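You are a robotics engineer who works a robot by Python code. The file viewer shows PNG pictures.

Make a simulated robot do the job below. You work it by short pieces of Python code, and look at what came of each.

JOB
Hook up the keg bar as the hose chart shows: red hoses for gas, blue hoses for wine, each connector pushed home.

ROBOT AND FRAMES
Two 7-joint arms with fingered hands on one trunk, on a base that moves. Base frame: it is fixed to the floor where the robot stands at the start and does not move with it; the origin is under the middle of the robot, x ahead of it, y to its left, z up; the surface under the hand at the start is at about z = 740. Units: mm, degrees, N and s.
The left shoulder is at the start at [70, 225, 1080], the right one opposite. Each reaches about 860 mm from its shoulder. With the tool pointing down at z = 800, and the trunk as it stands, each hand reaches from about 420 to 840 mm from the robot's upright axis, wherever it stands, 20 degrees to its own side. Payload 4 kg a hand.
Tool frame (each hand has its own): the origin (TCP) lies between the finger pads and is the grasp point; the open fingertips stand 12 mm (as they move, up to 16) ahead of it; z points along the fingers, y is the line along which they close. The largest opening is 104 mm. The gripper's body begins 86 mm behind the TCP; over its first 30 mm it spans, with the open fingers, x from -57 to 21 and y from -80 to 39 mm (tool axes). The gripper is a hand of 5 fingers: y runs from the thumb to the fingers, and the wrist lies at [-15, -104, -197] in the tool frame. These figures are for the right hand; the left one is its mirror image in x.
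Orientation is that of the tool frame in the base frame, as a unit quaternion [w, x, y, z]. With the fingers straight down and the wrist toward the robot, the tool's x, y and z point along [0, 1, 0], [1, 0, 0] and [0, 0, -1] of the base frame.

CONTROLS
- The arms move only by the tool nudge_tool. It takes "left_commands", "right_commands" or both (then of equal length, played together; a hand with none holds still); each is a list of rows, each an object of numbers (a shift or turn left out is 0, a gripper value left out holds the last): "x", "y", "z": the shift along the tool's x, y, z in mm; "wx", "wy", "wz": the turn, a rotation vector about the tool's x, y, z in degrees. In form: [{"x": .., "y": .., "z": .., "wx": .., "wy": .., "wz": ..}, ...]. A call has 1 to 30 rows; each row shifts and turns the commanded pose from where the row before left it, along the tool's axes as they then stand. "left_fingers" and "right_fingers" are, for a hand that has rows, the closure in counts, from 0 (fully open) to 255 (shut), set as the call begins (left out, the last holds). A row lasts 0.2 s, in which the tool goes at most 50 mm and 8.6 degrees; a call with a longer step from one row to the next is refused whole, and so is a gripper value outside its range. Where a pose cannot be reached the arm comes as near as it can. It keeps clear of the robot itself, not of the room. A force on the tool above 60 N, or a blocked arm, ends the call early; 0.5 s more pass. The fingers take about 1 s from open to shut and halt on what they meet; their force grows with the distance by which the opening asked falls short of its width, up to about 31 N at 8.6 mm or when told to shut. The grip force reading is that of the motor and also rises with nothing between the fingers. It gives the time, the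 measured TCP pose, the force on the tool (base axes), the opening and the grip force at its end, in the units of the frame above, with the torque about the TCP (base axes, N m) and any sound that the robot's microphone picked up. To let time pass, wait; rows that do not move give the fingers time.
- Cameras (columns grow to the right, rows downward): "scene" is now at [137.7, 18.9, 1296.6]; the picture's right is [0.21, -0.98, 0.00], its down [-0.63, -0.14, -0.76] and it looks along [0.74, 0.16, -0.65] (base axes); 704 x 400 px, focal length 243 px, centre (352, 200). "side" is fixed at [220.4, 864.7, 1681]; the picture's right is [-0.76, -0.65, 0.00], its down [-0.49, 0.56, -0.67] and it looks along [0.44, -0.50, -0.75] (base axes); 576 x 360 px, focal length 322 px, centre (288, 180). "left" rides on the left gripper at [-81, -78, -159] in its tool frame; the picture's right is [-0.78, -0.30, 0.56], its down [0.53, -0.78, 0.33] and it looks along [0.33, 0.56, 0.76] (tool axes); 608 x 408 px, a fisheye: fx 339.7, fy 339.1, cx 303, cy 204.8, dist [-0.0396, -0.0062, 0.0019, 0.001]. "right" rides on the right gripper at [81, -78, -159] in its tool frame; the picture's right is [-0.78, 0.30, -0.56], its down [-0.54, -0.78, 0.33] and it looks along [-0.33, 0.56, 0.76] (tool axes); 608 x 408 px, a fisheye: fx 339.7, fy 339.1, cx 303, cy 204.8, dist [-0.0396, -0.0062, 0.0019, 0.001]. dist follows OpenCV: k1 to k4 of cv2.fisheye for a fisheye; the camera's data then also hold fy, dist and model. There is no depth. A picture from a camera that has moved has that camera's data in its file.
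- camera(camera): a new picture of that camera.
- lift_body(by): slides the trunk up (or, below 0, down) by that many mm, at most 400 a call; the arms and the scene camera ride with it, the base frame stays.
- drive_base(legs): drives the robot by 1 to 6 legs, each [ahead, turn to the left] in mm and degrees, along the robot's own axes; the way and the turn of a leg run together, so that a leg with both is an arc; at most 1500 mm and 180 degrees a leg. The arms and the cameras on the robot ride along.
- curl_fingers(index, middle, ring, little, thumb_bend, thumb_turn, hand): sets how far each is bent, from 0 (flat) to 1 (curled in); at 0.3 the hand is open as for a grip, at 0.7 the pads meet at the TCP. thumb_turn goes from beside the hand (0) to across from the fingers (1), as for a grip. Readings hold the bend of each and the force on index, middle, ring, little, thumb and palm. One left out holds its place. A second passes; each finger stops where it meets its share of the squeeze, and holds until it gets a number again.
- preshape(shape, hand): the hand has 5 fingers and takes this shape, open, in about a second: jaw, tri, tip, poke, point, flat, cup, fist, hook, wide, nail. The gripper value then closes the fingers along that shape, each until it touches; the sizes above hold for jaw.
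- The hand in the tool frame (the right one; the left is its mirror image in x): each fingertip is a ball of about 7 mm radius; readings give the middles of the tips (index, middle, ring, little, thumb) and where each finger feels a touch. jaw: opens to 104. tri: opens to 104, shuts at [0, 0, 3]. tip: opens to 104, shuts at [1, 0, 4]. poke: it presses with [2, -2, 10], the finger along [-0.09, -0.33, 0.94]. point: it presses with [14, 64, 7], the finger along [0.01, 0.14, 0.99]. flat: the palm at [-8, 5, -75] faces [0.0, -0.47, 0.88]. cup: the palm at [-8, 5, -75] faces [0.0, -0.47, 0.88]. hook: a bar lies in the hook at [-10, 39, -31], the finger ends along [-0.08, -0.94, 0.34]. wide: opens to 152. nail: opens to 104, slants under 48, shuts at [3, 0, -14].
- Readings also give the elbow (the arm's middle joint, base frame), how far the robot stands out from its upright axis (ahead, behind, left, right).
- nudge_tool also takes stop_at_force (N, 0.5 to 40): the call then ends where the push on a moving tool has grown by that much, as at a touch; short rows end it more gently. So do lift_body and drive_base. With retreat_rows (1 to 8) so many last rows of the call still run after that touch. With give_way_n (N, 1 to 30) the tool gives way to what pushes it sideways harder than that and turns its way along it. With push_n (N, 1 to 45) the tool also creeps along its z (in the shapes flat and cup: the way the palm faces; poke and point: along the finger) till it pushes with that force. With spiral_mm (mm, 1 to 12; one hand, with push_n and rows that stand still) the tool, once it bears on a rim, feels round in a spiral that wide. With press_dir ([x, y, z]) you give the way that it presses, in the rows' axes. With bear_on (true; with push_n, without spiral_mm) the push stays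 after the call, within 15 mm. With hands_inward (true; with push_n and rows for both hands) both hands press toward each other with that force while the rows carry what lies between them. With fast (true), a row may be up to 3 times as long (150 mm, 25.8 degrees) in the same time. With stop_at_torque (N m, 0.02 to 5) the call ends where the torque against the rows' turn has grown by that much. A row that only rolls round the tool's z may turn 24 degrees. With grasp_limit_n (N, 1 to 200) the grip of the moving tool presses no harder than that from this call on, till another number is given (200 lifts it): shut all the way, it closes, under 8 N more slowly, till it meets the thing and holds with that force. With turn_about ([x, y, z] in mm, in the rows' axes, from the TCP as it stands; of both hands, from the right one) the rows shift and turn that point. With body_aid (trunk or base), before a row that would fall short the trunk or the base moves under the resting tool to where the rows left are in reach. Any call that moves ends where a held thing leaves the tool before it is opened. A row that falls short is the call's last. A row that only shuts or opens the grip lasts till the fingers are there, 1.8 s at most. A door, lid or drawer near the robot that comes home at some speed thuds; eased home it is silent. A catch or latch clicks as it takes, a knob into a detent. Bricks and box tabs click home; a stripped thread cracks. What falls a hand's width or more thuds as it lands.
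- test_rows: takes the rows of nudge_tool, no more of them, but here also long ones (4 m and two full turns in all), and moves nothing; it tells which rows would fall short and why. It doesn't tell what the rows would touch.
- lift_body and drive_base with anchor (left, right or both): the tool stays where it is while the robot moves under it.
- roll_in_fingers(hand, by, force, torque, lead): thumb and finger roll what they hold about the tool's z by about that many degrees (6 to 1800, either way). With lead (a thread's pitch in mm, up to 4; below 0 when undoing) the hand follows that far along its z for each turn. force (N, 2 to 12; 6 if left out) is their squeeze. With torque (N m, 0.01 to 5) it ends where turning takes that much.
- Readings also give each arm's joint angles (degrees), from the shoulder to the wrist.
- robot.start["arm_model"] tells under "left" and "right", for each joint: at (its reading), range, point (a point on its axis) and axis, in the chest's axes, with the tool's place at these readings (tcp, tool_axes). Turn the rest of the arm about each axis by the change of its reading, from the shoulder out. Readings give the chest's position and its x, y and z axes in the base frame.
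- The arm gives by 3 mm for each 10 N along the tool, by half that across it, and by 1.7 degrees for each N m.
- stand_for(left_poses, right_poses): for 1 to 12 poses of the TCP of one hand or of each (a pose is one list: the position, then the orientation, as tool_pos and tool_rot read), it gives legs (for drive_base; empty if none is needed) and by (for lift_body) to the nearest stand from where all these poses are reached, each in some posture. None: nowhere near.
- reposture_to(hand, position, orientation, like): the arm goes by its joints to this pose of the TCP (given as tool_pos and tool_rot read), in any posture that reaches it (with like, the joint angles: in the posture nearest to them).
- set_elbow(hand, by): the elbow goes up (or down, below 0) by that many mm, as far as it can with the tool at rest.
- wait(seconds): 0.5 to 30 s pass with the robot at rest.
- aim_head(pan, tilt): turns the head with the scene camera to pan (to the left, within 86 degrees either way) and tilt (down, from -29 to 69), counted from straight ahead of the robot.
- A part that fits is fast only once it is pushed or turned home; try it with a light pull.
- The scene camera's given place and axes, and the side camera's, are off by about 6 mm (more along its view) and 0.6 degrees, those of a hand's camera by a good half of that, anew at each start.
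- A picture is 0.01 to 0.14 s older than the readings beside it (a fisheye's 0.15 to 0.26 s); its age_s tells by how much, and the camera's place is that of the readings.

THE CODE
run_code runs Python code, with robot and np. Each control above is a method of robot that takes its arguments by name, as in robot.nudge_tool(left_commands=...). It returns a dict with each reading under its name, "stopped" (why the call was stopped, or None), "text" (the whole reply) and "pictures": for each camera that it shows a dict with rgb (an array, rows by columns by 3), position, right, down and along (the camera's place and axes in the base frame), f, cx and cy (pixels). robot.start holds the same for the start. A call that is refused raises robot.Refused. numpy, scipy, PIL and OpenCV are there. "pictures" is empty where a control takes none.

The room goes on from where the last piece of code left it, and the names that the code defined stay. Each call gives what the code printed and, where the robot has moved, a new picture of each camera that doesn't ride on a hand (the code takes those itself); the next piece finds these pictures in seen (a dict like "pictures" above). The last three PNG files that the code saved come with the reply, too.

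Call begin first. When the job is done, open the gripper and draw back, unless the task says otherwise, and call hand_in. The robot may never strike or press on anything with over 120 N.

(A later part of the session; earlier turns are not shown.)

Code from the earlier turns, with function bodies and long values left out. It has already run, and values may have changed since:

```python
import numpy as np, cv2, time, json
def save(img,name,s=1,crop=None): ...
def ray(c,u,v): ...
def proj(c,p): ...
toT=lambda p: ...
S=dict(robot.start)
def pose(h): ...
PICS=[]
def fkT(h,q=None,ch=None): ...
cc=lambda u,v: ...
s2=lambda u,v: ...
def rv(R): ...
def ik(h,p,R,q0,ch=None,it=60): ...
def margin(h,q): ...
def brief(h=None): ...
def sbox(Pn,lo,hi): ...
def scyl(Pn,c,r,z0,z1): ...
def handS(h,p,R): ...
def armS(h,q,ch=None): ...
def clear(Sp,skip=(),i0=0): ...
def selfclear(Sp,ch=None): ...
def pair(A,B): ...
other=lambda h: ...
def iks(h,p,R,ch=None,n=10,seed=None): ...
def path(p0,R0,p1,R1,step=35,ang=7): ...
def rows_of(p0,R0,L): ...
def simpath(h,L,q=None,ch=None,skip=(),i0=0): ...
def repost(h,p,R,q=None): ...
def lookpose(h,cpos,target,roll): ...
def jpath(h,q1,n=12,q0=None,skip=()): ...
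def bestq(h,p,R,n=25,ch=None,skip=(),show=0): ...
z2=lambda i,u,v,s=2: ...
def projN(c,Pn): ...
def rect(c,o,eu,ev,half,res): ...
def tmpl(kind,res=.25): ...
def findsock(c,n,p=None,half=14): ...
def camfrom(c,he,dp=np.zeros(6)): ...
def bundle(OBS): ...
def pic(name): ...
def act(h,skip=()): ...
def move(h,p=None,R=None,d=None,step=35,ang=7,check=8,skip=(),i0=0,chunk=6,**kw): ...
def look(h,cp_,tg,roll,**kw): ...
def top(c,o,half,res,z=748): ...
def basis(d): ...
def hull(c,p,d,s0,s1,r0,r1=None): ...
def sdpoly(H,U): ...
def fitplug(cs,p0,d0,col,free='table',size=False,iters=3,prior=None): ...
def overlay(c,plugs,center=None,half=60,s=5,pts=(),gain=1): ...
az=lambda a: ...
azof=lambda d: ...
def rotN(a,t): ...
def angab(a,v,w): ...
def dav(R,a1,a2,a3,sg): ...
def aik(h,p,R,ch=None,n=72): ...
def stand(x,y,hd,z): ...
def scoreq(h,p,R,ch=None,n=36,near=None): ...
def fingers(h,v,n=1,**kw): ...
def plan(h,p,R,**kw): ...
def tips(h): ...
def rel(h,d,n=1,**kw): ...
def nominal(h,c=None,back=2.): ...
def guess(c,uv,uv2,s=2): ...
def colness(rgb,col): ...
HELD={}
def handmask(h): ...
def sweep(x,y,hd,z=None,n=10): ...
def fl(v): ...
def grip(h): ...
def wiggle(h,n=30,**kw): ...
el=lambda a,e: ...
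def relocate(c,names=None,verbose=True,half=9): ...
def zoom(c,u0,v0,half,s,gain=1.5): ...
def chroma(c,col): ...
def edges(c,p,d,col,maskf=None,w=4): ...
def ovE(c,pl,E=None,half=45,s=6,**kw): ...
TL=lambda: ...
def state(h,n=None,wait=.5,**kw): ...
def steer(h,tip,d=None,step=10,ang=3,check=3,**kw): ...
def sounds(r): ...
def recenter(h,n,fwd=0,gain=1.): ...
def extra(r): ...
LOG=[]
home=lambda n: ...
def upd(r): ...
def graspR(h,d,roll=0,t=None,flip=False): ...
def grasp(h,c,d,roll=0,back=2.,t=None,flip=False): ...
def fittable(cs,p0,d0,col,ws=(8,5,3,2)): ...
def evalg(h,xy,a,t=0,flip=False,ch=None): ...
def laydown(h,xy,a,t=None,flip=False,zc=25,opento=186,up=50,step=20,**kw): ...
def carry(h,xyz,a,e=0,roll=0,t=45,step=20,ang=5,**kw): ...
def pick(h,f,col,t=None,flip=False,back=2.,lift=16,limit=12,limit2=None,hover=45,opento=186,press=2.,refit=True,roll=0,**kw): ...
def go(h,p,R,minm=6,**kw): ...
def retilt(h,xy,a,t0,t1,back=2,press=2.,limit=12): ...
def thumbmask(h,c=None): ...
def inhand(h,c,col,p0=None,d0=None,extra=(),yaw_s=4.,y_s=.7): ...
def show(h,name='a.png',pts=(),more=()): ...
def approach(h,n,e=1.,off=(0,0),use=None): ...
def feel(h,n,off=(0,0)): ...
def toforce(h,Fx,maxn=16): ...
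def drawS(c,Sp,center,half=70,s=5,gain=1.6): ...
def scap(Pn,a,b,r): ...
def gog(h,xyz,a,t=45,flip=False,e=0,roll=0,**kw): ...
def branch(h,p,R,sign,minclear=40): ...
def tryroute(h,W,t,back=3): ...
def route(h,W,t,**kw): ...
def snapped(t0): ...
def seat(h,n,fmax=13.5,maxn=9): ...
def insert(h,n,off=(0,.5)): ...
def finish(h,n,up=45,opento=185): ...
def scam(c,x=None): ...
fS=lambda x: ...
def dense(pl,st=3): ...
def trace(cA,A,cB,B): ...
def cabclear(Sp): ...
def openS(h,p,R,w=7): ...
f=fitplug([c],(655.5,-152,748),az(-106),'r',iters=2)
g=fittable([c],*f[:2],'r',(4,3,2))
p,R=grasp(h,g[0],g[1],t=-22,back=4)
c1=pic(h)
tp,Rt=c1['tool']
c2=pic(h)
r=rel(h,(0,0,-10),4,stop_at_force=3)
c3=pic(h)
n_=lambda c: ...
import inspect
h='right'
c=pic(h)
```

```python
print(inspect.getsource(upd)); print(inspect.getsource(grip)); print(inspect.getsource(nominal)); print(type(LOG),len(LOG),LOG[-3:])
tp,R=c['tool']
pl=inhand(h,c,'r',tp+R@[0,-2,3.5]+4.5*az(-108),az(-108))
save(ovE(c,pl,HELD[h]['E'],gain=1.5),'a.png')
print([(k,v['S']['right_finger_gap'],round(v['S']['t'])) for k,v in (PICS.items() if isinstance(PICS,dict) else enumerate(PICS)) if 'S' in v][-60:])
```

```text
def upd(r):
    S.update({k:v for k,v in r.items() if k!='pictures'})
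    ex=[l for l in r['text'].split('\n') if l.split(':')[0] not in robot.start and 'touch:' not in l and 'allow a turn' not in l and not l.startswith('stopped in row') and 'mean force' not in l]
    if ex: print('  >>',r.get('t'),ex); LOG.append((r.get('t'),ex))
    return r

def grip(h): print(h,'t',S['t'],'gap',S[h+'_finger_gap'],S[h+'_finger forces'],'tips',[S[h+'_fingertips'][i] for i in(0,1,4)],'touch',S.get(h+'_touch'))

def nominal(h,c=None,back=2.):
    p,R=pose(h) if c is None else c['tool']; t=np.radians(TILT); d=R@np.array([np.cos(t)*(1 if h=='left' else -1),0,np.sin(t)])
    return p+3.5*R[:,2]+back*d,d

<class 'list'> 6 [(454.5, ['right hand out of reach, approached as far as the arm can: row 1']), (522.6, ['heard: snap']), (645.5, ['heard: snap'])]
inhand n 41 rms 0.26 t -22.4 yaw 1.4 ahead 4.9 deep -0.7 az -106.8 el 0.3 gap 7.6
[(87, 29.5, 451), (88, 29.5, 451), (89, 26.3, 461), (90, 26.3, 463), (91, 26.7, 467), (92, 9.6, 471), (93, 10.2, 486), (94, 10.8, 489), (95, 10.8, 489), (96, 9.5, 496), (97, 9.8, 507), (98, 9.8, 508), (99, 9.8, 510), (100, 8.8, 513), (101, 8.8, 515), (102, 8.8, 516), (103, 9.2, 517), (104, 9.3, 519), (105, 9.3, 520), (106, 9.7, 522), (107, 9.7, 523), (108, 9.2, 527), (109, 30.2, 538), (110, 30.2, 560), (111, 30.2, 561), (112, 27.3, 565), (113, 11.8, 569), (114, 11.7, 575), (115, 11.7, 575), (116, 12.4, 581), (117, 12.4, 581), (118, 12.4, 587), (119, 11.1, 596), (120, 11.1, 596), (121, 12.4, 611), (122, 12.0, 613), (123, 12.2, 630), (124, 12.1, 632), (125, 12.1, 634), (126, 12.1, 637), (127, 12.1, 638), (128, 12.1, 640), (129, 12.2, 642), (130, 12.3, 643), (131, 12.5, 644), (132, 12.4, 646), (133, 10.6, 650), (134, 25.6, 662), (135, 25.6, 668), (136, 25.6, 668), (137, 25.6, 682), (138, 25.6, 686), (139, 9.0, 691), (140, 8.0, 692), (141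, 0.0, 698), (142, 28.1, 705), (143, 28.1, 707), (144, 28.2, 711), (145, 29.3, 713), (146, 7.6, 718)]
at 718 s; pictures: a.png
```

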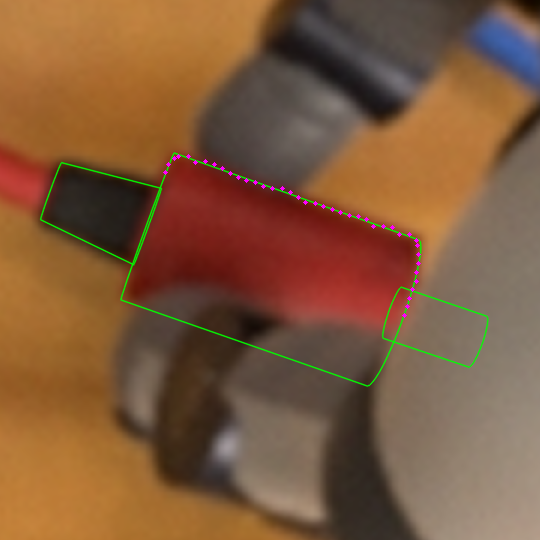

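```python
rel(h,(0,0,-10),1); r=rel(h,(0,0,-8),4,stop_at_force=2.5); print('down at',pose(h)[0],S[h+'_finger_gap'],toT(S[h+'_force']))
fingers(h,255,3,grasp_limit_n=4)
fingers(h,255,5,push_n=6,press_dir=fl(pose(h)[1].T@[0,0,-1.])); print(pose(h)[0],tips(h)[[0,4],2],toT(S[h+'_force'])); grip(h)
fingers(h,255,5,grasp_limit_n=12); print(pose(h)[0],tips(h)[[0,4],2],toT(S[h+'_force'])); grip(h)
c=pic(h); tp,R=c['tool']; pl=inhand(h,c,'r',tp+R@HELD[h]['c'],R@HELD[h]['d']); print(pl); save(ovE(c,pl,HELD[h]['E'],gain=1.5),'a.png')
```

```text
down at [ 625.5 -137.3  753.5] 8.2 [ 0.2 -0.6  0.6]
[ 625.1 -137.9  751.8] [748.9 748.9] [-1.  -1.2  5.6]
right t 721.4 gap 8.1 [5.2, 0.1, 0.0, 0.0, 7.0, 0.0] tips [[1.4, 10.1, 3.7], [-8.3, -2.9, -55.7], [1.6, -16.8, 3.7]] touch [[0.7, 5.7, 6.2], None, None, None, [-0.6, -12.8, 8.0]]
[ 625.1 -138.1  751.7] [749. 750.] [-0.7 -1.4  4.6]
right t 722.5 gap 7.4 [11.5, 0.0, 0.1, 0.0, 12.6, 0.1] tips [[3.3, 9.4, 4.3], [-7.7, -2.0, -57.7], [2.1, -15.3, 2.6]] touch [[2.8, 4.7, 6.6], None, None, None, [0.9, -10.6, 4.9]]
inhand n 41 rms 0.27 t -21.3 yaw 1.3 ahead 5.3 deep -0.5 az -106.8 el -1.0 gap 7.4
(array([ 621.4, -138.4,  749.4]), array([-0.3, -1. , -0. ]))
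at 723 s; pictures: scene, side, a.png
```

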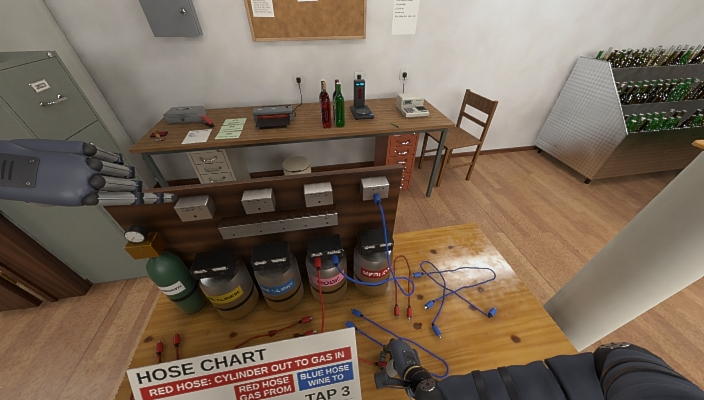

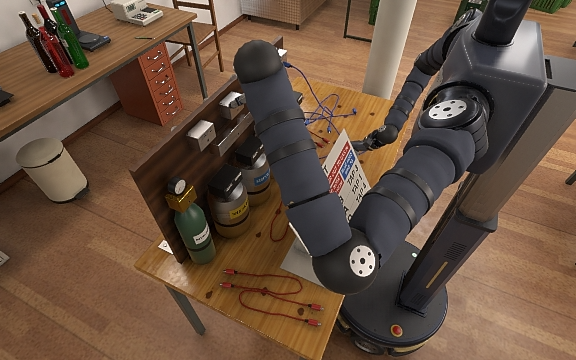

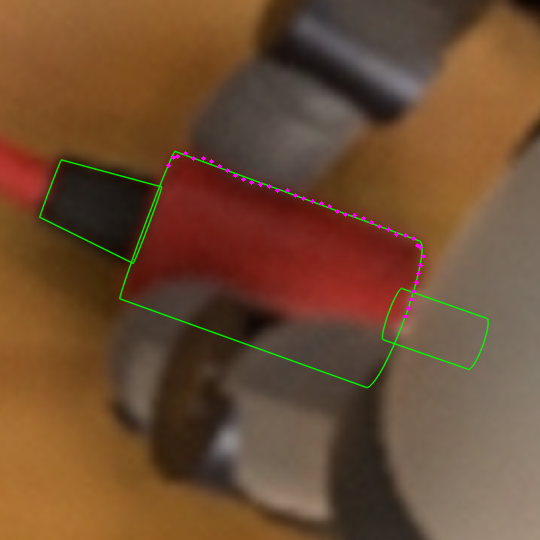

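```python
PI=PICS if isinstance(PICS,dict) else dict(enumerate(PICS))
for k in [92,93,94,96,100,108,113,114,116,119,121,123,132,139,140,146,147]:
    s=PI[k]['S']; tp,R=PI[k]['tool']; print(k,s['right_finger_gap'],'z',tp[2].round(1),'tilt',round(np.degrees(np.arcsin(-R[2,0])),0),'tips',s['right_fingertips'][0],s['right_fingertips'][4],'touch',s['right_touch'][0],s['right_touch'][4],s['right_finger forces'][0],s['right_finger forces'][4],s.get('right_bends',s.get('right_finger bends')))
print(S.keys())
```

```text
92 9.6 z 769.9 tilt -10.0 tips [1.3, 10.6, 4.6] [1.2, -15.4, 3.3] touch [1.2, 6.4, 4.8] [0.1, -9.0, 5.2] 5.1 4.9 None
93 10.2 z 751.2 tilt 42.0 tips [0.4, 9.8, 3.8] [0.6, -16.4, 2.9] touch [0.7, 8.4, 6.1] [0.4, -11.3, 4.7] 6.9 5.9 None
94 10.8 z 765.3 tilt 42.0 tips [1.4, 9.9, 4.0] [1.1, -15.6, 2.9] touch [1.3, 6.2, 3.3] [1.8, -10.0, 3.5] 5.5 5.5 None
96 9.5 z 1043.0 tilt 39.0 tips [1.4, 9.9, 4.0] [0.8, -14.4, 3.7] touch [1.2, 5.1, 2.6] [0.6, -9.2, 4.1] 8.3 8.2 None
100 8.8 z 961.8 tilt 28.0 tips [2.5, 11.1, 3.9] [1.0, -14.4, 1.8] touch [1.3, 6.2, 3.9] [0.8, -8.9, 3.3] 8.7 8.7 None
108 9.2 z 964.0 tilt 28.0 tips [0.8, 10.2, 3.9] [-0.7, -14.3, 3.2] touch [-0.1, 6.3, 2.4] [-0.2, -8.7, 2.0] 19.9 16.9 None
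113 11.8 z 765.5 tilt 5.0 tips [1.8, 12.7, 4.1] [0.2, -12.2, 2.3] touch [2.0, 9.1, 3.4] [0.1, -6.6, 1.7] 10.6 10.6 None
114 11.7 z 767.9 tilt 5.0 tips [1.8, 12.7, 4.1] [0.6, -11.9, 2.2] touch [1.7, 8.1, 3.6] [0.8, -7.5, 1.6] 10.5 10.6 None
116 12.4 z 772.9 tilt 5.0 tips [0.8, 11.8, 3.8] [0.9, -13.1, 2.1] touch [0.6, 7.1, 4.3] [1.4, -7.5, 3.1] 11.4 11.4 None
119 11.1 z 1218.2 tilt 43.0 tips [0.8, 11.8, 3.8] [0.0, -12.8, 3.3] touch [1.5, 8.5, 3.8] [0.0, -7.1, 3.0] 11.2 11.4 None
121 12.4 z 750.9 tilt 48.0 tips [0.7, 13.2, 4.2] [-0.3, -12.8, 2.9] touch [1.6, 9.9, 5.6] [0.6, -7.7, 2.9] 6.5 5.1 None
123 12.2 z 965.7 tilt 37.0 tips [0.7, 12.8, 4.0] [1.3, -11.1, 3.1] touch [1.0, 9.9, 4.2] [0.2, -6.1, 2.7] 10.7 10.8 None
132 12.4 z 961.2 tilt 35.0 tips [2.2, 12.9, 4.7] [0.2, -11.1, 1.6] touch [1.2, 9.4, 3.4] [0.3, -6.3, 2.9] 12.5 13.3 None
139 9.0 z 753.0 tilt -27.0 tips [0.9, 9.6, 4.0] [0.6, -15.8, 3.0] touch [0.0, 4.5, 4.7] [-0.6, -11.5, 5.9] 10.7 13.3 None
140 8.0 z 765.6 tilt -27.0 tips [1.5, 10.1, 4.1] [-0.5, -15.7, 3.0] touch [-0.9, 4.9, 5.3] [1.3, -11.1, 5.4] 4.9 5.0 None
146 7.6 z 764.9 tilt -22.0 tips [0.9, 10.1, 4.3] [0.3, -15.2, 2.9] touch [0.4, 5.8, 5.9] [-1.1, -10.4, 5.0] 5.1 5.3 None
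147 7.4 z 752.0 tilt -22.0 tips [3.3, 9.4, 4.3] [2.1, -15.3, 2.6] touch [2.8, 4.7, 6.6] [0.9, -10.6, 4.9] 11.5 12.6 None
dict_keys(['stopped', 'text', 't', 'left_tool_pos', 'left_tool_rot', 'left_force', 'left_torque', 'left_finger_gap', 'left_grip_force', 'left_shape', 'left_bend', 'left_finger forces', 'left_fingertips', 'left_joint angles', 'left_elbow', 'right_tool_pos', 'right_tool_rot', 'right_force', 'right_torque', 'right_finger_gap', 'right_grip_force', 'right_shape', 'right_bend', 'right_finger forces', 'right_fingertips', 'right_joint angles', 'right_elbow', 'trunk travel left (down, up)', 'robot x, y, heading', 'stands out', 'chest position', 'chest axes', 'head pan, tilt', 'pictures', 'arm_model', 'taken', 'left_mean force', 'right_mean force', "left joints allow a turn about the tool's z of", "right joints allow a turn about the tool's z of", 'right_touch', 'stopped in row 6 (right hand)', 'stopped in row 4 (right hand)', 'stopped in row 5 (right hand)', 'heard', 'stopped in row 1 (right hand)', 'stopped in row 10 (right hand)', 'right hand out of reach, approached as far as the arm can', 'stopped in row 9 (right hand)', 'stopped in row 8 (right hand)', 'stopped in row 3 (right hand)'])
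at 723 s; pictures: none, as the robot has not moved
```

```python
q=None; pr=pose(h)
for xy,a,t in [((612,-165),-90,-22),((595,-185),-50,-22),((590,-185),-20,-22),((590,-185),-20,15),((590,-185),-20,52)]:
    p,R=grasp(h,(xy[0],xy[1],751),az(a),t=t,back=4.5); s=simpath(h,path(*pr,p,R),q=q,i0=2,skip=('table',)); q=s['q']; pr=(p,R); print(xy,a,t,s, clear(handS(h,p,R),i0=4))
```

```text
(612, -165) -90 -22 {'ok': True, 'clear': (46.2, 'chart', 18), 'self': 47, 'pair': 515, 'margin': 32, 'q': array([ 27.3,  57. , -96.7, 111.5, -27.7, -40.7, 123.8])} (21.8, 'table', 10)
(595, -185) -50 -22 {'ok': True, 'clear': (92.3, 'chart', 18), 'self': 84, 'pair': 549, 'margin': 33, 'q': array([  47.3,   60.3, -112.7,  103. ,  -27.1,   -2.5,  104.8])} (21.8, 'table', 10)
(590, -185) -20 -22 {'ok': True, 'clear': (93.5, 'foot', 2), 'self': 105, 'pair': 590, 'margin': 21, 'q': array([  62. ,   51.7, -125.8,   94.6,  -34.1,   19.4,   99.8])} (21.8, 'table', 10)
(590, -185) -20 15 {'ok': True, 'clear': (81.8, 'chart', 4), 'self': 41, 'pair': 576, 'margin': 1, 'q': array([  66.6,   47.5, -145.7,  114. ,  -39.5,  -36.4,   83.5])} (22.7, 'table', 10)
(590, -185) -20 52 {'ok': True, 'clear': (67.4, 'chart', 4), 'self': 18, 'pair': 570, 'margin': 1, 'q': array([  45.7,   38. , -143.3,  107.2,  -53.7,  -80.2,   64.8])} (14.5, 'table', 10)
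at 723 s; pictures: none, as the robot has not moved
```

```python
for xy in [(610,-175),(590,-200),(620,-150)]:
  for a in (-70,-50,-35,-20,0,15):
    q=None; pr=pose(h); out=[]
    for t in (-22,15,52):
        p,R=grasp(h,(xy[0],xy[1],751),az(a),t=t,back=4.5); s=simpath(h,path(*pr,p,R),q=q,i0=2,skip=('table',)); q=s['q']; pr=(p,R); out.append((s['ok'],s['clear'][0],s['self'],s['margin']))
    print(xy,a,out,q.round(),evalg(h,xy,a,52))
```

```text
(610, -175) -70 [(True, 43.9, 48, 32), (True, 45.2, 30, 28), (True, -0.4, -9, 5)] [  35.   22. -118.   98.  -18. -110.   71.] (8, (0.9, 'chart'), [30, 24, -111, 98, -24, -107, 66])
(610, -175) -50 [(True, 42.2, 48, 32), (True, 77.4, 27, 17), (True, 39.1, -37, 14)] [  41.   26. -131.  104.  -28. -101.   69.] (2, (39.6, 'chart'), [47, 20, -141, 103, -20, -104, 78])
(610, -175) -35 [(True, 41.8, 48, 23), (True, 75.5, 21, 7), (True, 56.7, -34, 7)] [  45.   30. -139.  106.  -38.  -92.   67.] (16, (56.3, 'foot'), [10, 44, -91, 105, -58, -66, 45])
(610, -175) -20 [(True, 41.5, 48, 18), (True, 76.1, 43, 1), (True, 63.3, 15, 1)] [  49.   35. -144.  106.  -50.  -80.   66.] (38, (63.7, 'foot'), [-23, 41, -46, 106, -72, -26, 32])
(610, -175) 0 [(True, 41.0, 48, 15), (True, 80.4, 92, 4), (True, 74.4, 70, 3)] [  50.   46. -141.  104.  -72.  -56.   66.] (40, (73.6, 'foot'), [26, 56, -106, 104, -82, -37, 61])
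(610, -175) 15 [(True, 40.8, 48, 13), (True, 80.8, 131, 11), (True, 85.1, 102, 18)] [-23.  46. -32. 101. -58.  20.   7.] (44, (83.8, 'foot'), [-12, 54, -49, 100, -21, 13, -23])
(590, -200) -70 [(True, 49.0, 47, 32), (True, 72.4, 21, 26), (True, 24.2, -29, 5)] [  32.   27. -117.  101.  -23. -110.   70.] (2, (22.0, 'chart'), [43, 20, -133, 101, -8, -113, 84])
(590, -200) -50 [(True, 45.6, 47, 32), (True, 96.9, 7, 15), (True, 66.2, -57, 14)] [  39.   30. -132.  106.  -33. -101.   69.] (3, (67.8, 'chart'), [5, 40, -87, 105, -55, -79, 48])
(590, -200) -35 [(True, 44.5, 48, 28), (True, 94.9, 19, 4), (True, 73.6, -9, 5)] [  43.   34. -140.  107.  -43.  -92.   68.] (30, (76.0, 'chart'), [4, 48, -87, 106, -62, -64, 48])
(590, -200) -20 [(True, 43.8, 48, 22), (True, 96.2, 55, 1), (True, 82.2, 32, 1)] [  45.   41. -143.  107.  -56.  -78.   66.] (38, (83.7, 'chart'), [12, 54, -96, 106, -70, -53, 53])
(590, -200) 0 [(True, 42.9, 48, 17), (True, 102.8, 106, 4), (True, 98.6, 78, 3)] [  48.   51. -141.  104.  -77.  -56.   68.] (40, (98.0, 'foot'), [-24, 52, -43, 104, 49, 11, -92])
(590, -200) 15 [(True, 42.5, 48, 15), (True, 103.9, 133, 13), (True, 108.2, 108, 26)] [-28.  49. -28. 101. -48.  22.  -3.] (44, (108.3, 'foot'), [-14, 58, -52, 100, -1, 16, -42])
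(620, -150) -70 [(True, 39.7, 47, 33), (True, 31.2, 39, 30), (True, -26.5, 2, 5)] [  37.   17. -118.   95.  -15. -110.   71.] (11, (-25.5, 'chart'), [24, 22, -101, 95, -31, -104, 58])
(620, -150) -50 [(True, 39.3, 47, 30), (True, 56.1, 38, 19), (True, 13.0, -27, 14)] [  42.   22. -131.  102.  -24. -101.   69.] (7, (13.3, 'chart'), [48, 16, -140, 101, -16, -104, 77])
(620, -150) -35 [(True, 39.4, 48, 20), (True, 54.4, 30, 9), (True, 36.4, -34, 8)] [  46.   25. -139.  105.  -34.  -92.   67.] (7, (36.3, 'foot'), [46, 25, -139, 104, -34, -92, 67])
(620, -150) -20 [(True, 39.5, 48, 15), (True, 54.9, 38, 3), (True, 40.7, -6, 3)] [  50.   31. -144.  106.  -46.  -81.   65.] (30, (40.1, 'foot'), [25, 45, -108, 105, -58, -60, 49])
(620, -150) 0 [(True, 39.4, 48, 12), (True, 57.8, 80, 3), (True, 50.8, 56, 3)] [  52.   42. -142.  104.  -66.  -58.   65.] (40, (49.7, 'foot'), [-22, 42, -39, 104, -84, -1, 36])
(620, -150) 15 [(True, 39.4, 48, 11), (True, 59.0, 118, 9), (True, 61.2, 94, 13)] [  39.   55. -117.  101.  -96.  -29.   74.] (44, (59.6, 'foot'), [-13, 49, -46, 100, -46, 11, 0])
at 723 s; pictures: none, as the robot has not moved
```

```python
rel(h,(0,0,4),1)
for xy,a in [((612,-168),-80),((603,-183),-40),((603,-185),5)]:
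    p,R=grasp(h,(xy[0],xy[1],752.5),az(a),t=-22,back=5); move(h,p,R,step=20,ang=8,i0=2,skip=('table',))
    print(S[h+'_finger_gap'],S[h+'_finger forces'],toT(S[h+'_force']))
r=rel(h,(0,0,-8),4,stop_at_force=2.); print('down at',pose(h)[0]); grip(h); brief(h)
c=pic(h); tp,R=c['tool']; pl=inhand(h,c,'r',tp+R@HELD[h]['c'],R@HELD[h]['d']); print(pl); save(ovE(c,pl,HELD[h]['E'],gain=1.5),'a.png'); save(c,'b.png',1.5)
```

```text
8.1 [5.5, 0.0, 0.1, 0.0, 5.4, 0.0] [-0.1  0.3  0.1]
7.3 [5.4, 0.1, 0.1, 0.0, 5.3, 0.1] [ 0.1  0.2 -0.1]
6.4 [5.3, 0.0, 0.0, 0.0, 5.2, 0.1] [ 0.3  0.4 -0.6]
down at [ 599.3 -182.7  754.4]
right t 729.3 gap 6.0 [7.4, 0.0, 0.0, 0.0, 7.3, 0.0] tips [[1.1, 8.5, 3.5], [-7.7, -2.0, -57.7], [1.0, -15.1, 3.3]] touch [[1.0, 5.3, 4.9], None, None, None, [-0.3, -9.8, 5.1]]
right p [ 599.3 -182.7  754.4] F [0.1 0.7 1.9] gap 6.0 ff [7.4, 0.0, 0.0, 0.0, 7.3, 0.0] q [67, 41, -129, 86, -40, 37, 94] el [ 595. -431. 1184.]
inhand n 41 rms 0.32 t -22.5 yaw 0.7 ahead 4.3 deep -0.7 az 5.8 el 0.5 gap 6.0
(array([ 602.2, -185.8,  751.4]), array([1. , 0.1, 0. ]))
at 729 s; pictures: scene, side, a.png, b.png
```

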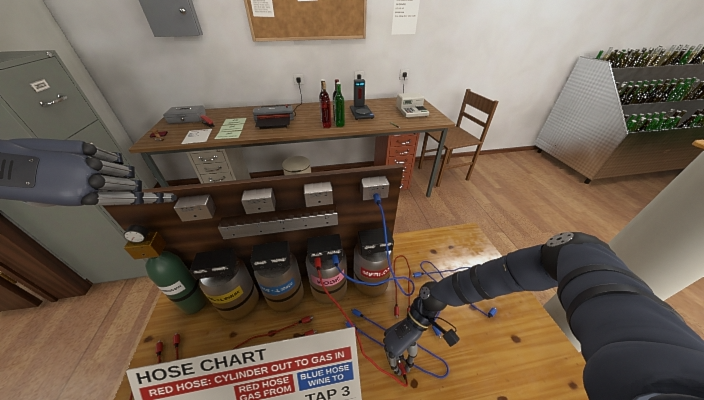

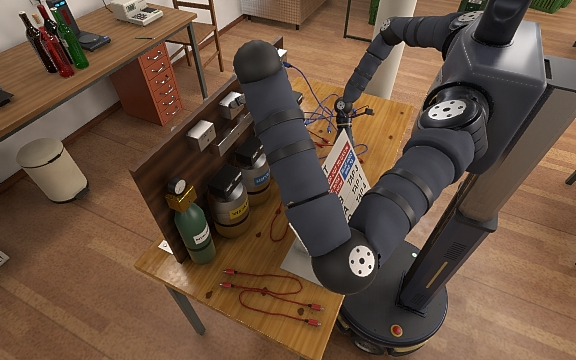

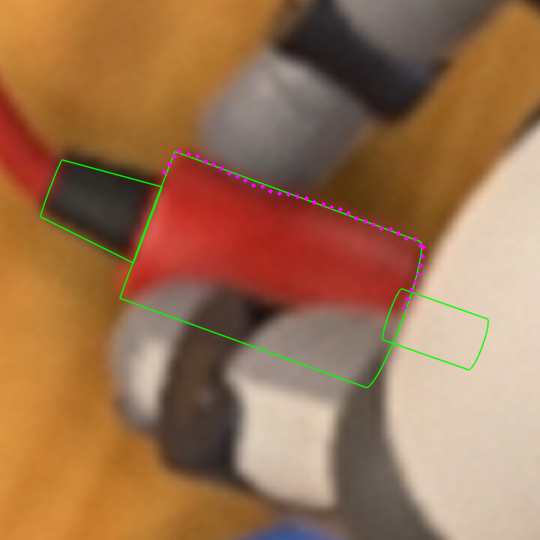

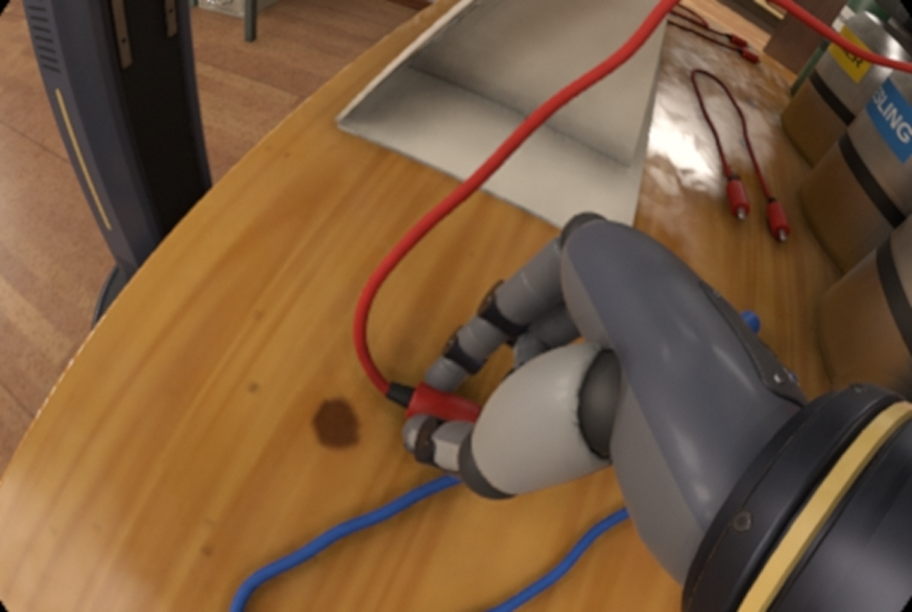

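```python
def tiltloop(h,a,t0,t1,lim=4,push=3.5,step=13):
    fingers(h,255,3,grasp_limit_n=lim,push_n=push,press_dir=fl(pose(h)[1].T@[0,0,-1.]))
    n=int(np.ceil(abs(t1-t0)/step))
    for i in range(n):
        R0=pose(h)[1]; w=np.degrees(rv(R0.T@graspR(h,az(a),t=t0+(t1-t0)*(i+1)/n)))/4
        r=upd(robot.nudge_tool(**{h+'_commands':[dict(wx=float(w[0]),wy=float(w[1]),wz=float(w[2]))]*4},turn_about=[0,0,3.5]))
        fingers(h,255,3,push_n=push,press_dir=fl(pose(h)[1].T@[0,0,-1.])); print('  p',pose(h)[0],'z',tips(h)[[0,4],2],toT(S[h+'_force']),S[h+'_finger_gap'],S[h+'_finger forces'],np.round(S[h+'_joint angles']).astype(int).tolist())
        if S[h+'_finger_gap']<3: print('lost'); break
tiltloop(h,5,-22,15); grip(h)
c=pic(h); tp,R=c['tool']; pl=inhand(h,c,'r',np.array([602,-186,748.]),az(5)); print(pl); save(ovE(c,pl,HELD[h]['E'],gain=1.5),'a.png')
```

```text
p [ 599.5 -184.6  755.9] z [751.9 752. ] [-0.   0.3  3.9] 6.1 [5.6, 0.0, 0.0, 0.0, 5.1, 0.1] [68, 47, -131, 95, -47, 23, 91]
  p [ 598.  -184.2  754.4] z [749.7 750.3] [-0.4 -0.5  3.3] 6.6 [5.2, 0.0, 0.0, 0.0, 5.0, 0.0] [71, 49, -137, 103, -54, 6, 90]
  p [ 595.6 -184.6  755.7] z [751.5 751.3] [-0.   1.   3.8] 5.8 [5.8, 0.0, 0.1, 0.0, 5.7, 0.1] [70, 50, -142, 108, -58, -10, 84]
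right t 739.4 gap 5.8 [5.8, 0.0, 0.1, 0.0, 5.7, 0.1] tips [[1.2, 10.2, 4.0], [-9.3, -2.3, -54.8], [0.7, -15.4, 4.3]] touch [[0.8, 5.7, 5.8], None, None, None, [0.3, -9.3, 6.4]]
inhand n 37 rms 0.21 t 14.9 yaw -0.2 ahead 5.7 deep -2.7 az 5.0 el 0.1 gap 5.8
(array([ 602.3, -185.1,  749.8]), array([1. , 0.1, 0. ]))
at 739 s; pictures: scene, side, a.png
```

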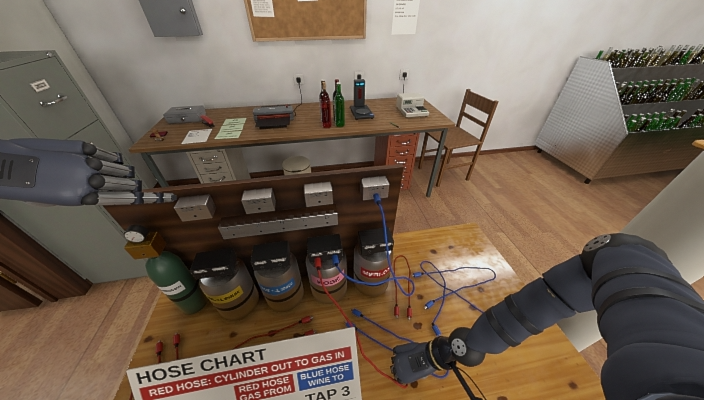

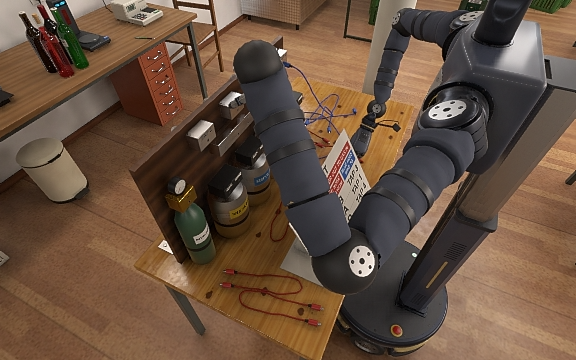

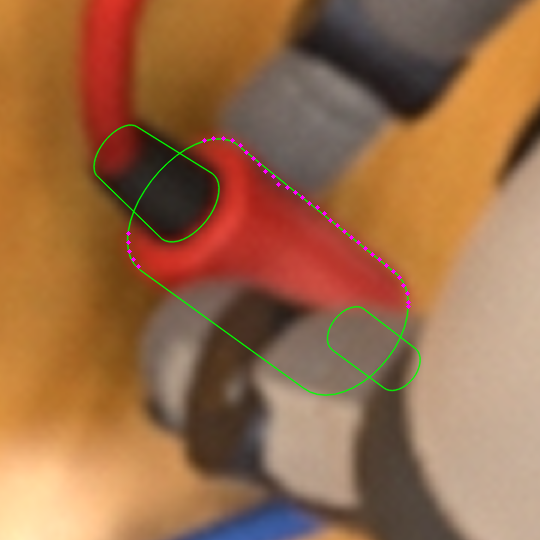

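```python
dn=lambda h:fl(pose(h)[1].T@[0,0,-1.])
fingers(h,220,5,push_n=4,press_dir=dn(h)); print(pose(h)[0],tips(h)[[0,4],2],toT(S[h+'_force'])); grip(h)
fingers(h,220,4,push_n=5,press_dir=dn(h)); print(pose(h)[0],tips(h)[[0,4],2],toT(S[h+'_force'])); grip(h)
c0=pic(h)
fingers(h,255,5,grasp_limit_n=5); print(pose(h)[0],tips(h)[[0,4],2],toT(S[h+'_force'])); grip(h)
c=pic(h); tp,R=c['tool']; pl=inhand(h,c,'r',np.array([602,-186,748.]),az(5)); print(pl); save(np.hstack([ovE(c0,pl,None,gain=1.5),ovE(c,pl,HELD[h]['E'],gain=1.5)]),'a.png')
```

```text
[ 595.4 -182.6  752.8] [749.9 750. ] [0.1 0.1 2.6]
right t 744.4 gap 13.1 [2.3, 0.1, 0.1, 0.0, 0.8, 0.0] tips [[-0.1, 14.4, 3.0], [-8.7, -4.0, -46.9], [-0.3, -15.1, 3.0]] touch [[2.9, 15.9, 11.0], None, None, None, [0.6, -15.1, 9.2]]
[ 595.4 -184.3  752.4] [749.2 750.5] [ 0.  -0.3  5.9]
right t 745.7 gap 16.2 [4.7, 0.0, 0.1, 0.0, 4.6, 0.0] tips [[0.9, 13.3, 3.1], [-7.6, -3.1, -51.7], [0.3, -13.4, 1.9]] touch [[2.0, 12.0, 7.0], None, None, None, [0.6, -13.5, 7.8]]
[ 595.7 -184.   752.7] [749.5 750.5] [-0.2 -0.   5.4]
right t 746.9 gap 13.5 [6.4, 0.0, 0.0, 0.1, 5.2, 0.2] tips [[0.6, 11.7, 3.2], [-8.0, -2.4, -56.3], [0.2, -12.0, 2.2]] touch [[3.1, 10.7, 6.4], None, None, None, [0.7, -11.0, 7.1]]
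inhand n 16 rms 0.63 t 6.6 yaw 5.2 ahead 0.4 deep 0.1 az 10.5 el 8.3 gap 13.5
(array([ 597.1, -183.2,  749.5]), array([1. , 0.2, 0.1]))
at 747 s; pictures: scene, side, a.png
```

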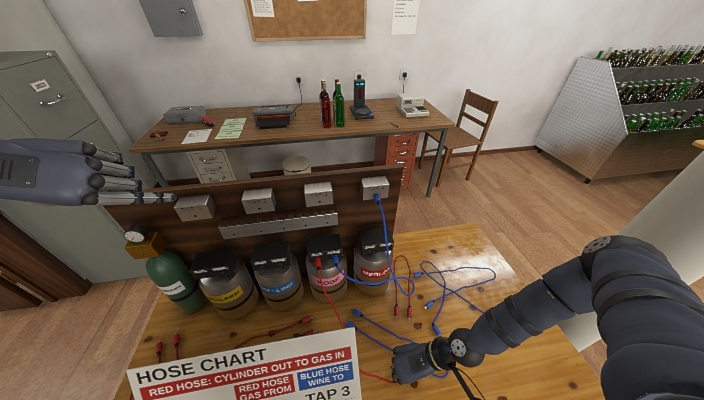

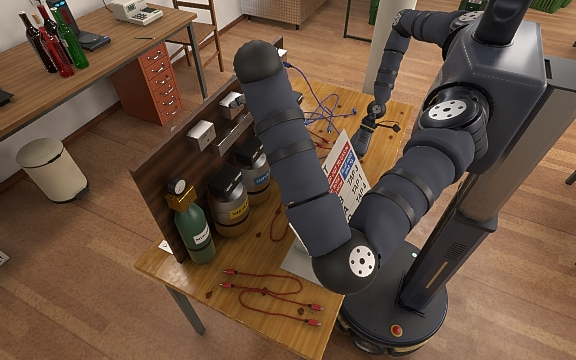

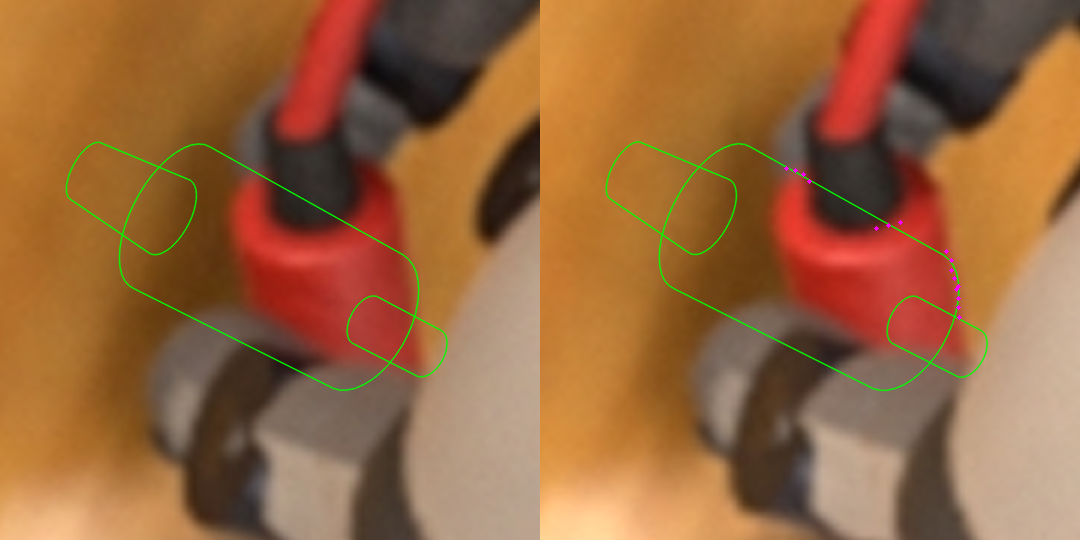

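```python
cs=scam(seen['scene']) if 'tool' not in seen['scene'] else seen['scene']
best=[]
for a0 in (-20,-40,-60):
  for e0 in (0,-15):
    g=fitplug([c],np.array([603,-184,749.]),el(a0,e0),'r',free='all',iters=4,prior=lambda p,d:[(p[2]-749)/2]); best.append(g); print(g[0],round(azof(g[1])),round(np.degrees(np.arcsin(g[1][2]))),g[2])
g=min(best,key=lambda g:g[2])
save(np.hstack([overlay(c,[g],half=60,s=5,gain=1.5,pts=list(tips(h)[[0,4]]))]),'a.png'); save(c,'b.png',1.5)
```

```text
[ 618.9 -164.9  731.3] -28 19 0.4666912072065284
[ 600.1 -179.2  753.3] 27 -37 0.22513779443676982
[ 621.9 -164.1  728.5] -136 53 0.5677223743636947
[ 606.7 -170.2  742.6] -48 7 0.37423189318569683
[ 638.3 -150.4  707.5] 5 45 0.836573557735014
[ 620.8 -164.4  729. ] -133 54 0.5598288414806758
at 747 s; pictures: a.png, b.png
```

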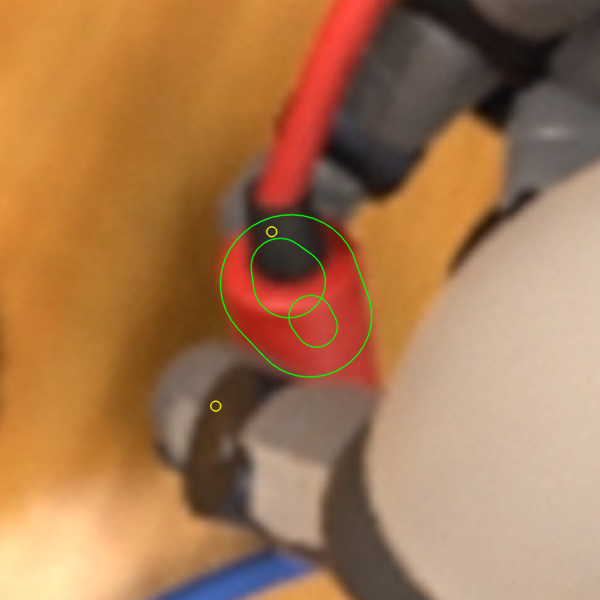

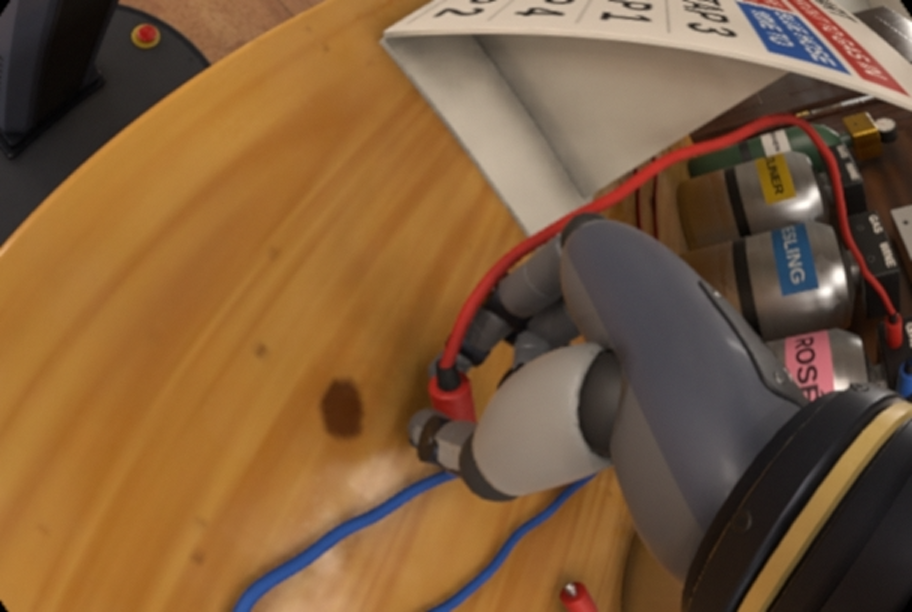

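```python
u0=proj(c,g[0]); ur=u0+(np.array([286,252])/5-60); uf=u0+(np.array([335,375])/5-60)
o,dr=ray(c,*ur); o,df=ray(c,*uf); out=[]
for D in (180,186,192,198):
    pr_=o+dr*D; b=(pr_-o)@df; disc=25.5**2-(np.linalg.norm(pr_-o)**2-b*b); pf=o+df*(b+np.sqrt(disc)); d=(pf-pr_)/25.5
    print(D,pr_,pf,round(azof(d)),round(np.degrees(np.arcsin(d[2])))); out.append(((pr_+pf)/2,d))
print(tips(h)[[0,4]])
save(np.hstack([overlay(c,[o_],half=45,s=5,gain=1.5) for o_ in out[::2]]),'a.png')
```

```text
180 [ 584.2 -185.3  766.8] [ 607.3 -185.2  756.1] 0 -25
186 [ 587.5 -182.4  762.8] [ 610.8 -182.8  752.3] -1 -24
192 [ 590.8 -179.5  758.7] [ 614.2 -180.3  748.6] -2 -23
198 [ 594.1 -176.6  754.6] [ 617.6 -177.9  744.8] -3 -23
[[ 594.9 -172.3  749.5]
 [ 597.2 -195.9  750.5]]
at 747 s; pictures: a.png
```

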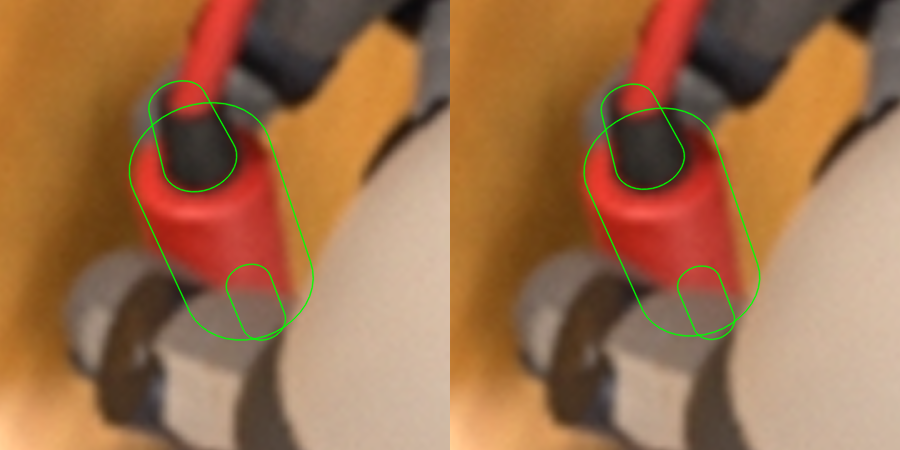

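```python
ims=[]
for k,ys in ((1,.7),(2,3)):
    pl=inhand(h,c,'r',*out[k],yaw_s=15,y_s=ys); print(pl, pl[0]+pl[1]*TL()); ims.append(ovE(c,pl,HELD[h]['E'],gain=1.5))
save(np.hstack(ims),'a.png')
```

```text
inhand n 32 rms 0.20 t 45.9 yaw -5.0 ahead 0.3 deep 6.8 az -0.5 el -30.8 gap 13.5
(array([ 600.5, -182.8,  755.1]), array([ 0.9, -0. , -0.5])) [ 619.2 -183.   744. ]
inhand n 32 rms 0.20 t 47.0 yaw -3.1 ahead 0.7 deep 6.5 az 1.7 el -32.0 gap 13.5
(array([ 600.7, -182.1,  754.5]), array([ 0.8,  0. , -0.5])) [ 619.2 -181.6  743. ]
at 747 s; pictures: a.png
```

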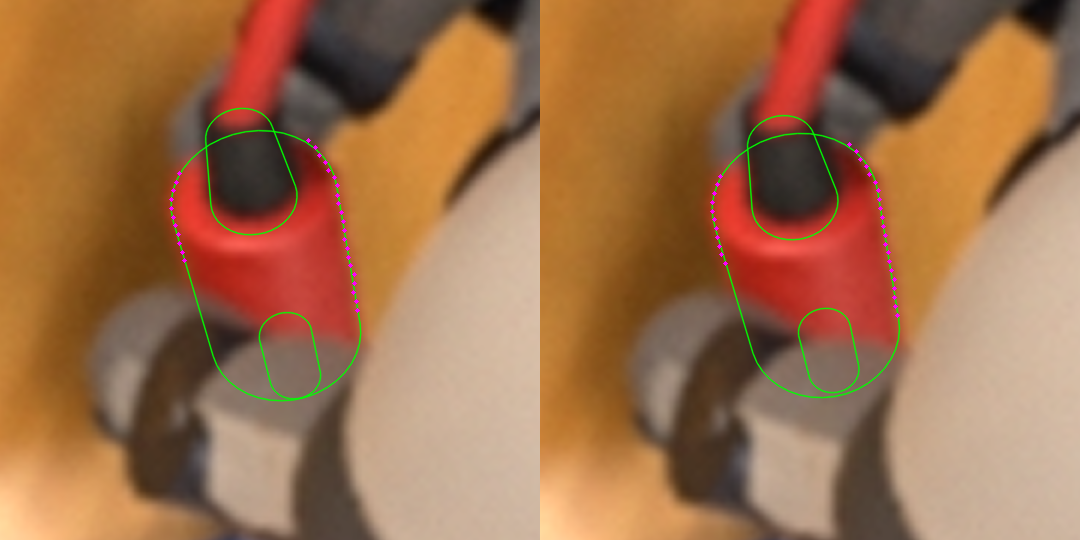

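```python
rel(h,(0,0,2.5),2); print(pose(h)[0],toT(S[h+'_force'])); grip(h)
fingers(h,255,5,grasp_limit_n=10); grip(h)
H=state(h,yaw_s=8); print(H['p'],H['tip']); show(h)
```

```text
[ 595.9 -184.6  752. ] [-0.2  0.1  1.3]
right t 747.8 gap 13.2 [3.4, 0.0, 0.1, 0.0, 2.8, 0.0] tips [[0.5, 11.7, 4.0], [-8.0, -2.4, -56.3], [0.2, -12.0, 2.2]] touch [[0.8, 9.3, 3.5], None, None, None, [-2.3, -7.0, 2.0]]
right t 748.9 gap 12.9 [4.0, 0.1, 0.0, 0.1, 3.5, 0.0] tips [[0.9, 12.5, 2.9], [-8.0, -2.4, -56.3], [-1.0, -11.8, 2.3]] touch [[1.3, 8.0, 1.8], None, None, None, [-2.4, -7.4, 2.9]]
relocate: too few 0
inhand n 32 rms 0.16 t 47.4 yaw -4.0 ahead -0.6 deep 6.8 az 0.6 el -32.4 gap 12.9
[ 600.2 -183.1  755.8] [ 618.6 -182.9  744.1]
at 749 s; pictures: scene, side, a.png
```

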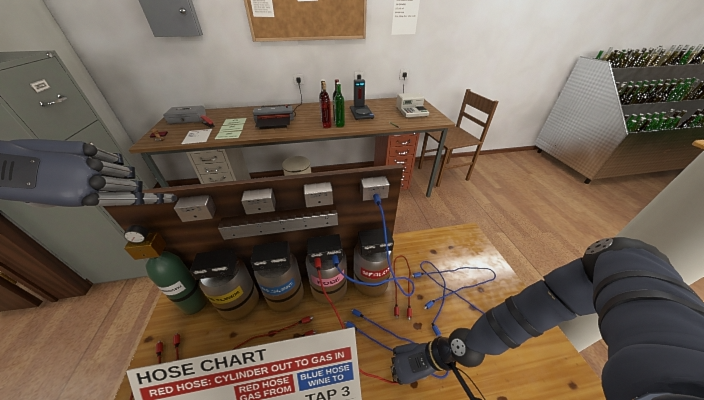

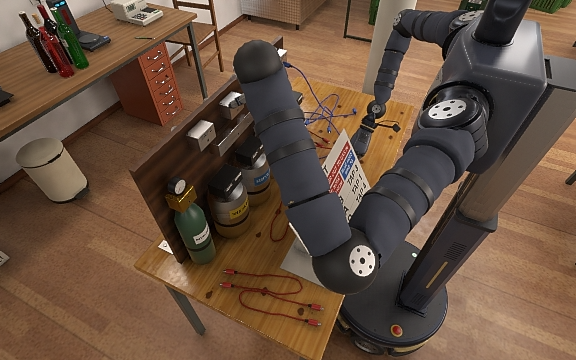

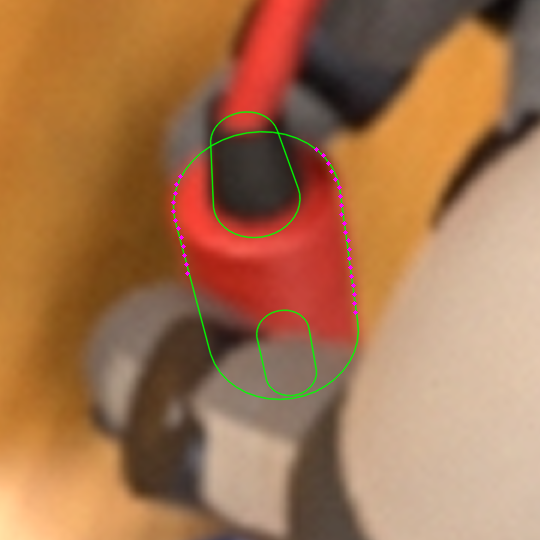

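```python
fingers(h,255,4,grasp_limit_n=14); rel(h,(0,0,12),2); H=state(h,yaw_s=8); grip(h)
fingers(h,255,5,grasp_limit_n=22); H=state(h,yaw_s=8); grip(h)
H=state(h,wait=2,yaw_s=8); grip(h); show(h); brief(h)
```

```text
relocate: too few 0
inhand n 33 rms 0.19 t 45.6 yaw -7.2 ahead -0.1 deep 7.0 az -3.1 el -30.5 gap 12.1
right t 751.6 gap 12.1 [4.4, 0.0, 0.0, 0.1, 4.3, 0.0] tips [[0.8, 12.0, 3.8], [-7.2, -1.4, -57.9], [-1.0, -11.8, 2.3]] touch [[0.9, 7.9, 1.8], None, None, None, [-2.5, -5.9, 1.6]]
relocate: too few 0
inhand n 16 rms 0.50 t 68.7 yaw -4.8 ahead -17.5 deep -0.5 az -2.8 el -53.6 gap 0.6
right t 753.6 gap 0.6 [0.3, 0.0, 0.1, 0.0, 0.0, 0.2] tips [[2.0, 4.8, 3.0], [-9.2, -3.7, -53.3], [-1.0, -4.4, 2.1]] touch [[0.9, 7.9, 1.8], None, None, None, [-2.5, -5.9, 1.6]]
relocate: too few 0
inhand n 15 rms 0.67 t 69.5 yaw -1.6 ahead -20.0 deep -1.1 az 2.6 el -54.6 gap 1.7
right t 755.6 gap 1.7 [0.0, 0.0, 0.0, 0.0, 0.0, 0.0] tips [[2.0, 4.8, 3.0], [-8.6, -2.0, -58.8], [-1.0, -4.4, 2.1]] touch [[0.9, 7.9, 1.8], None, None, None, [-2.5, -5.9, 1.6]]
right p [ 595.8 -185.   764.1] F [ 0.2  0.1 -0.1] gap 1.7 ff [0.0, 0.0, 0.0, 0.0, 0.0, 0.0] q [72, 51, -143, 110, -52, -10, 78] el [ 563. -476. 1212.]
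at 756 s; pictures: scene, side, a.png
```

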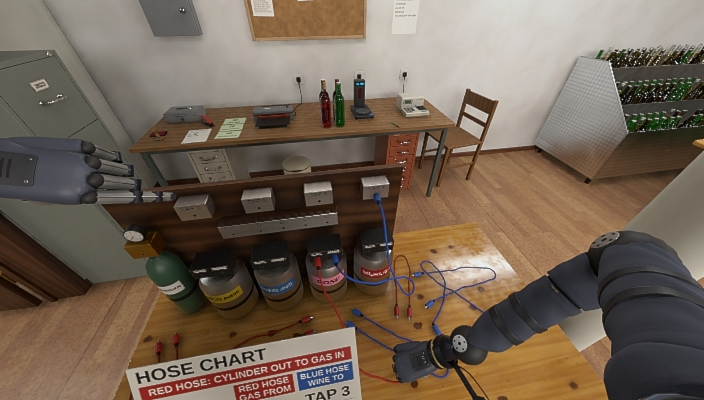

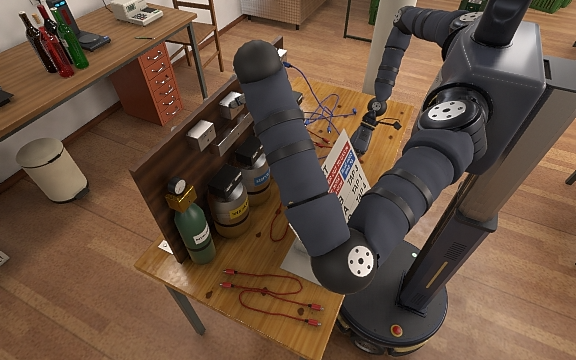

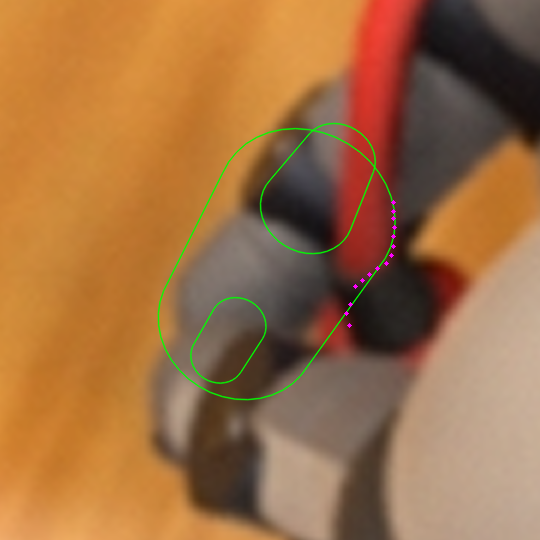

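```python
HELD.pop(h,None); c0=pic(h)
fingers(h,186,5); upd(robot.wait(seconds=.7)); c=pic(h); save(np.hstack([c0['rgb'],c['rgb']]),'a.png',1.3)
```

```text
at 758 s; pictures: scene, side, a.png
```

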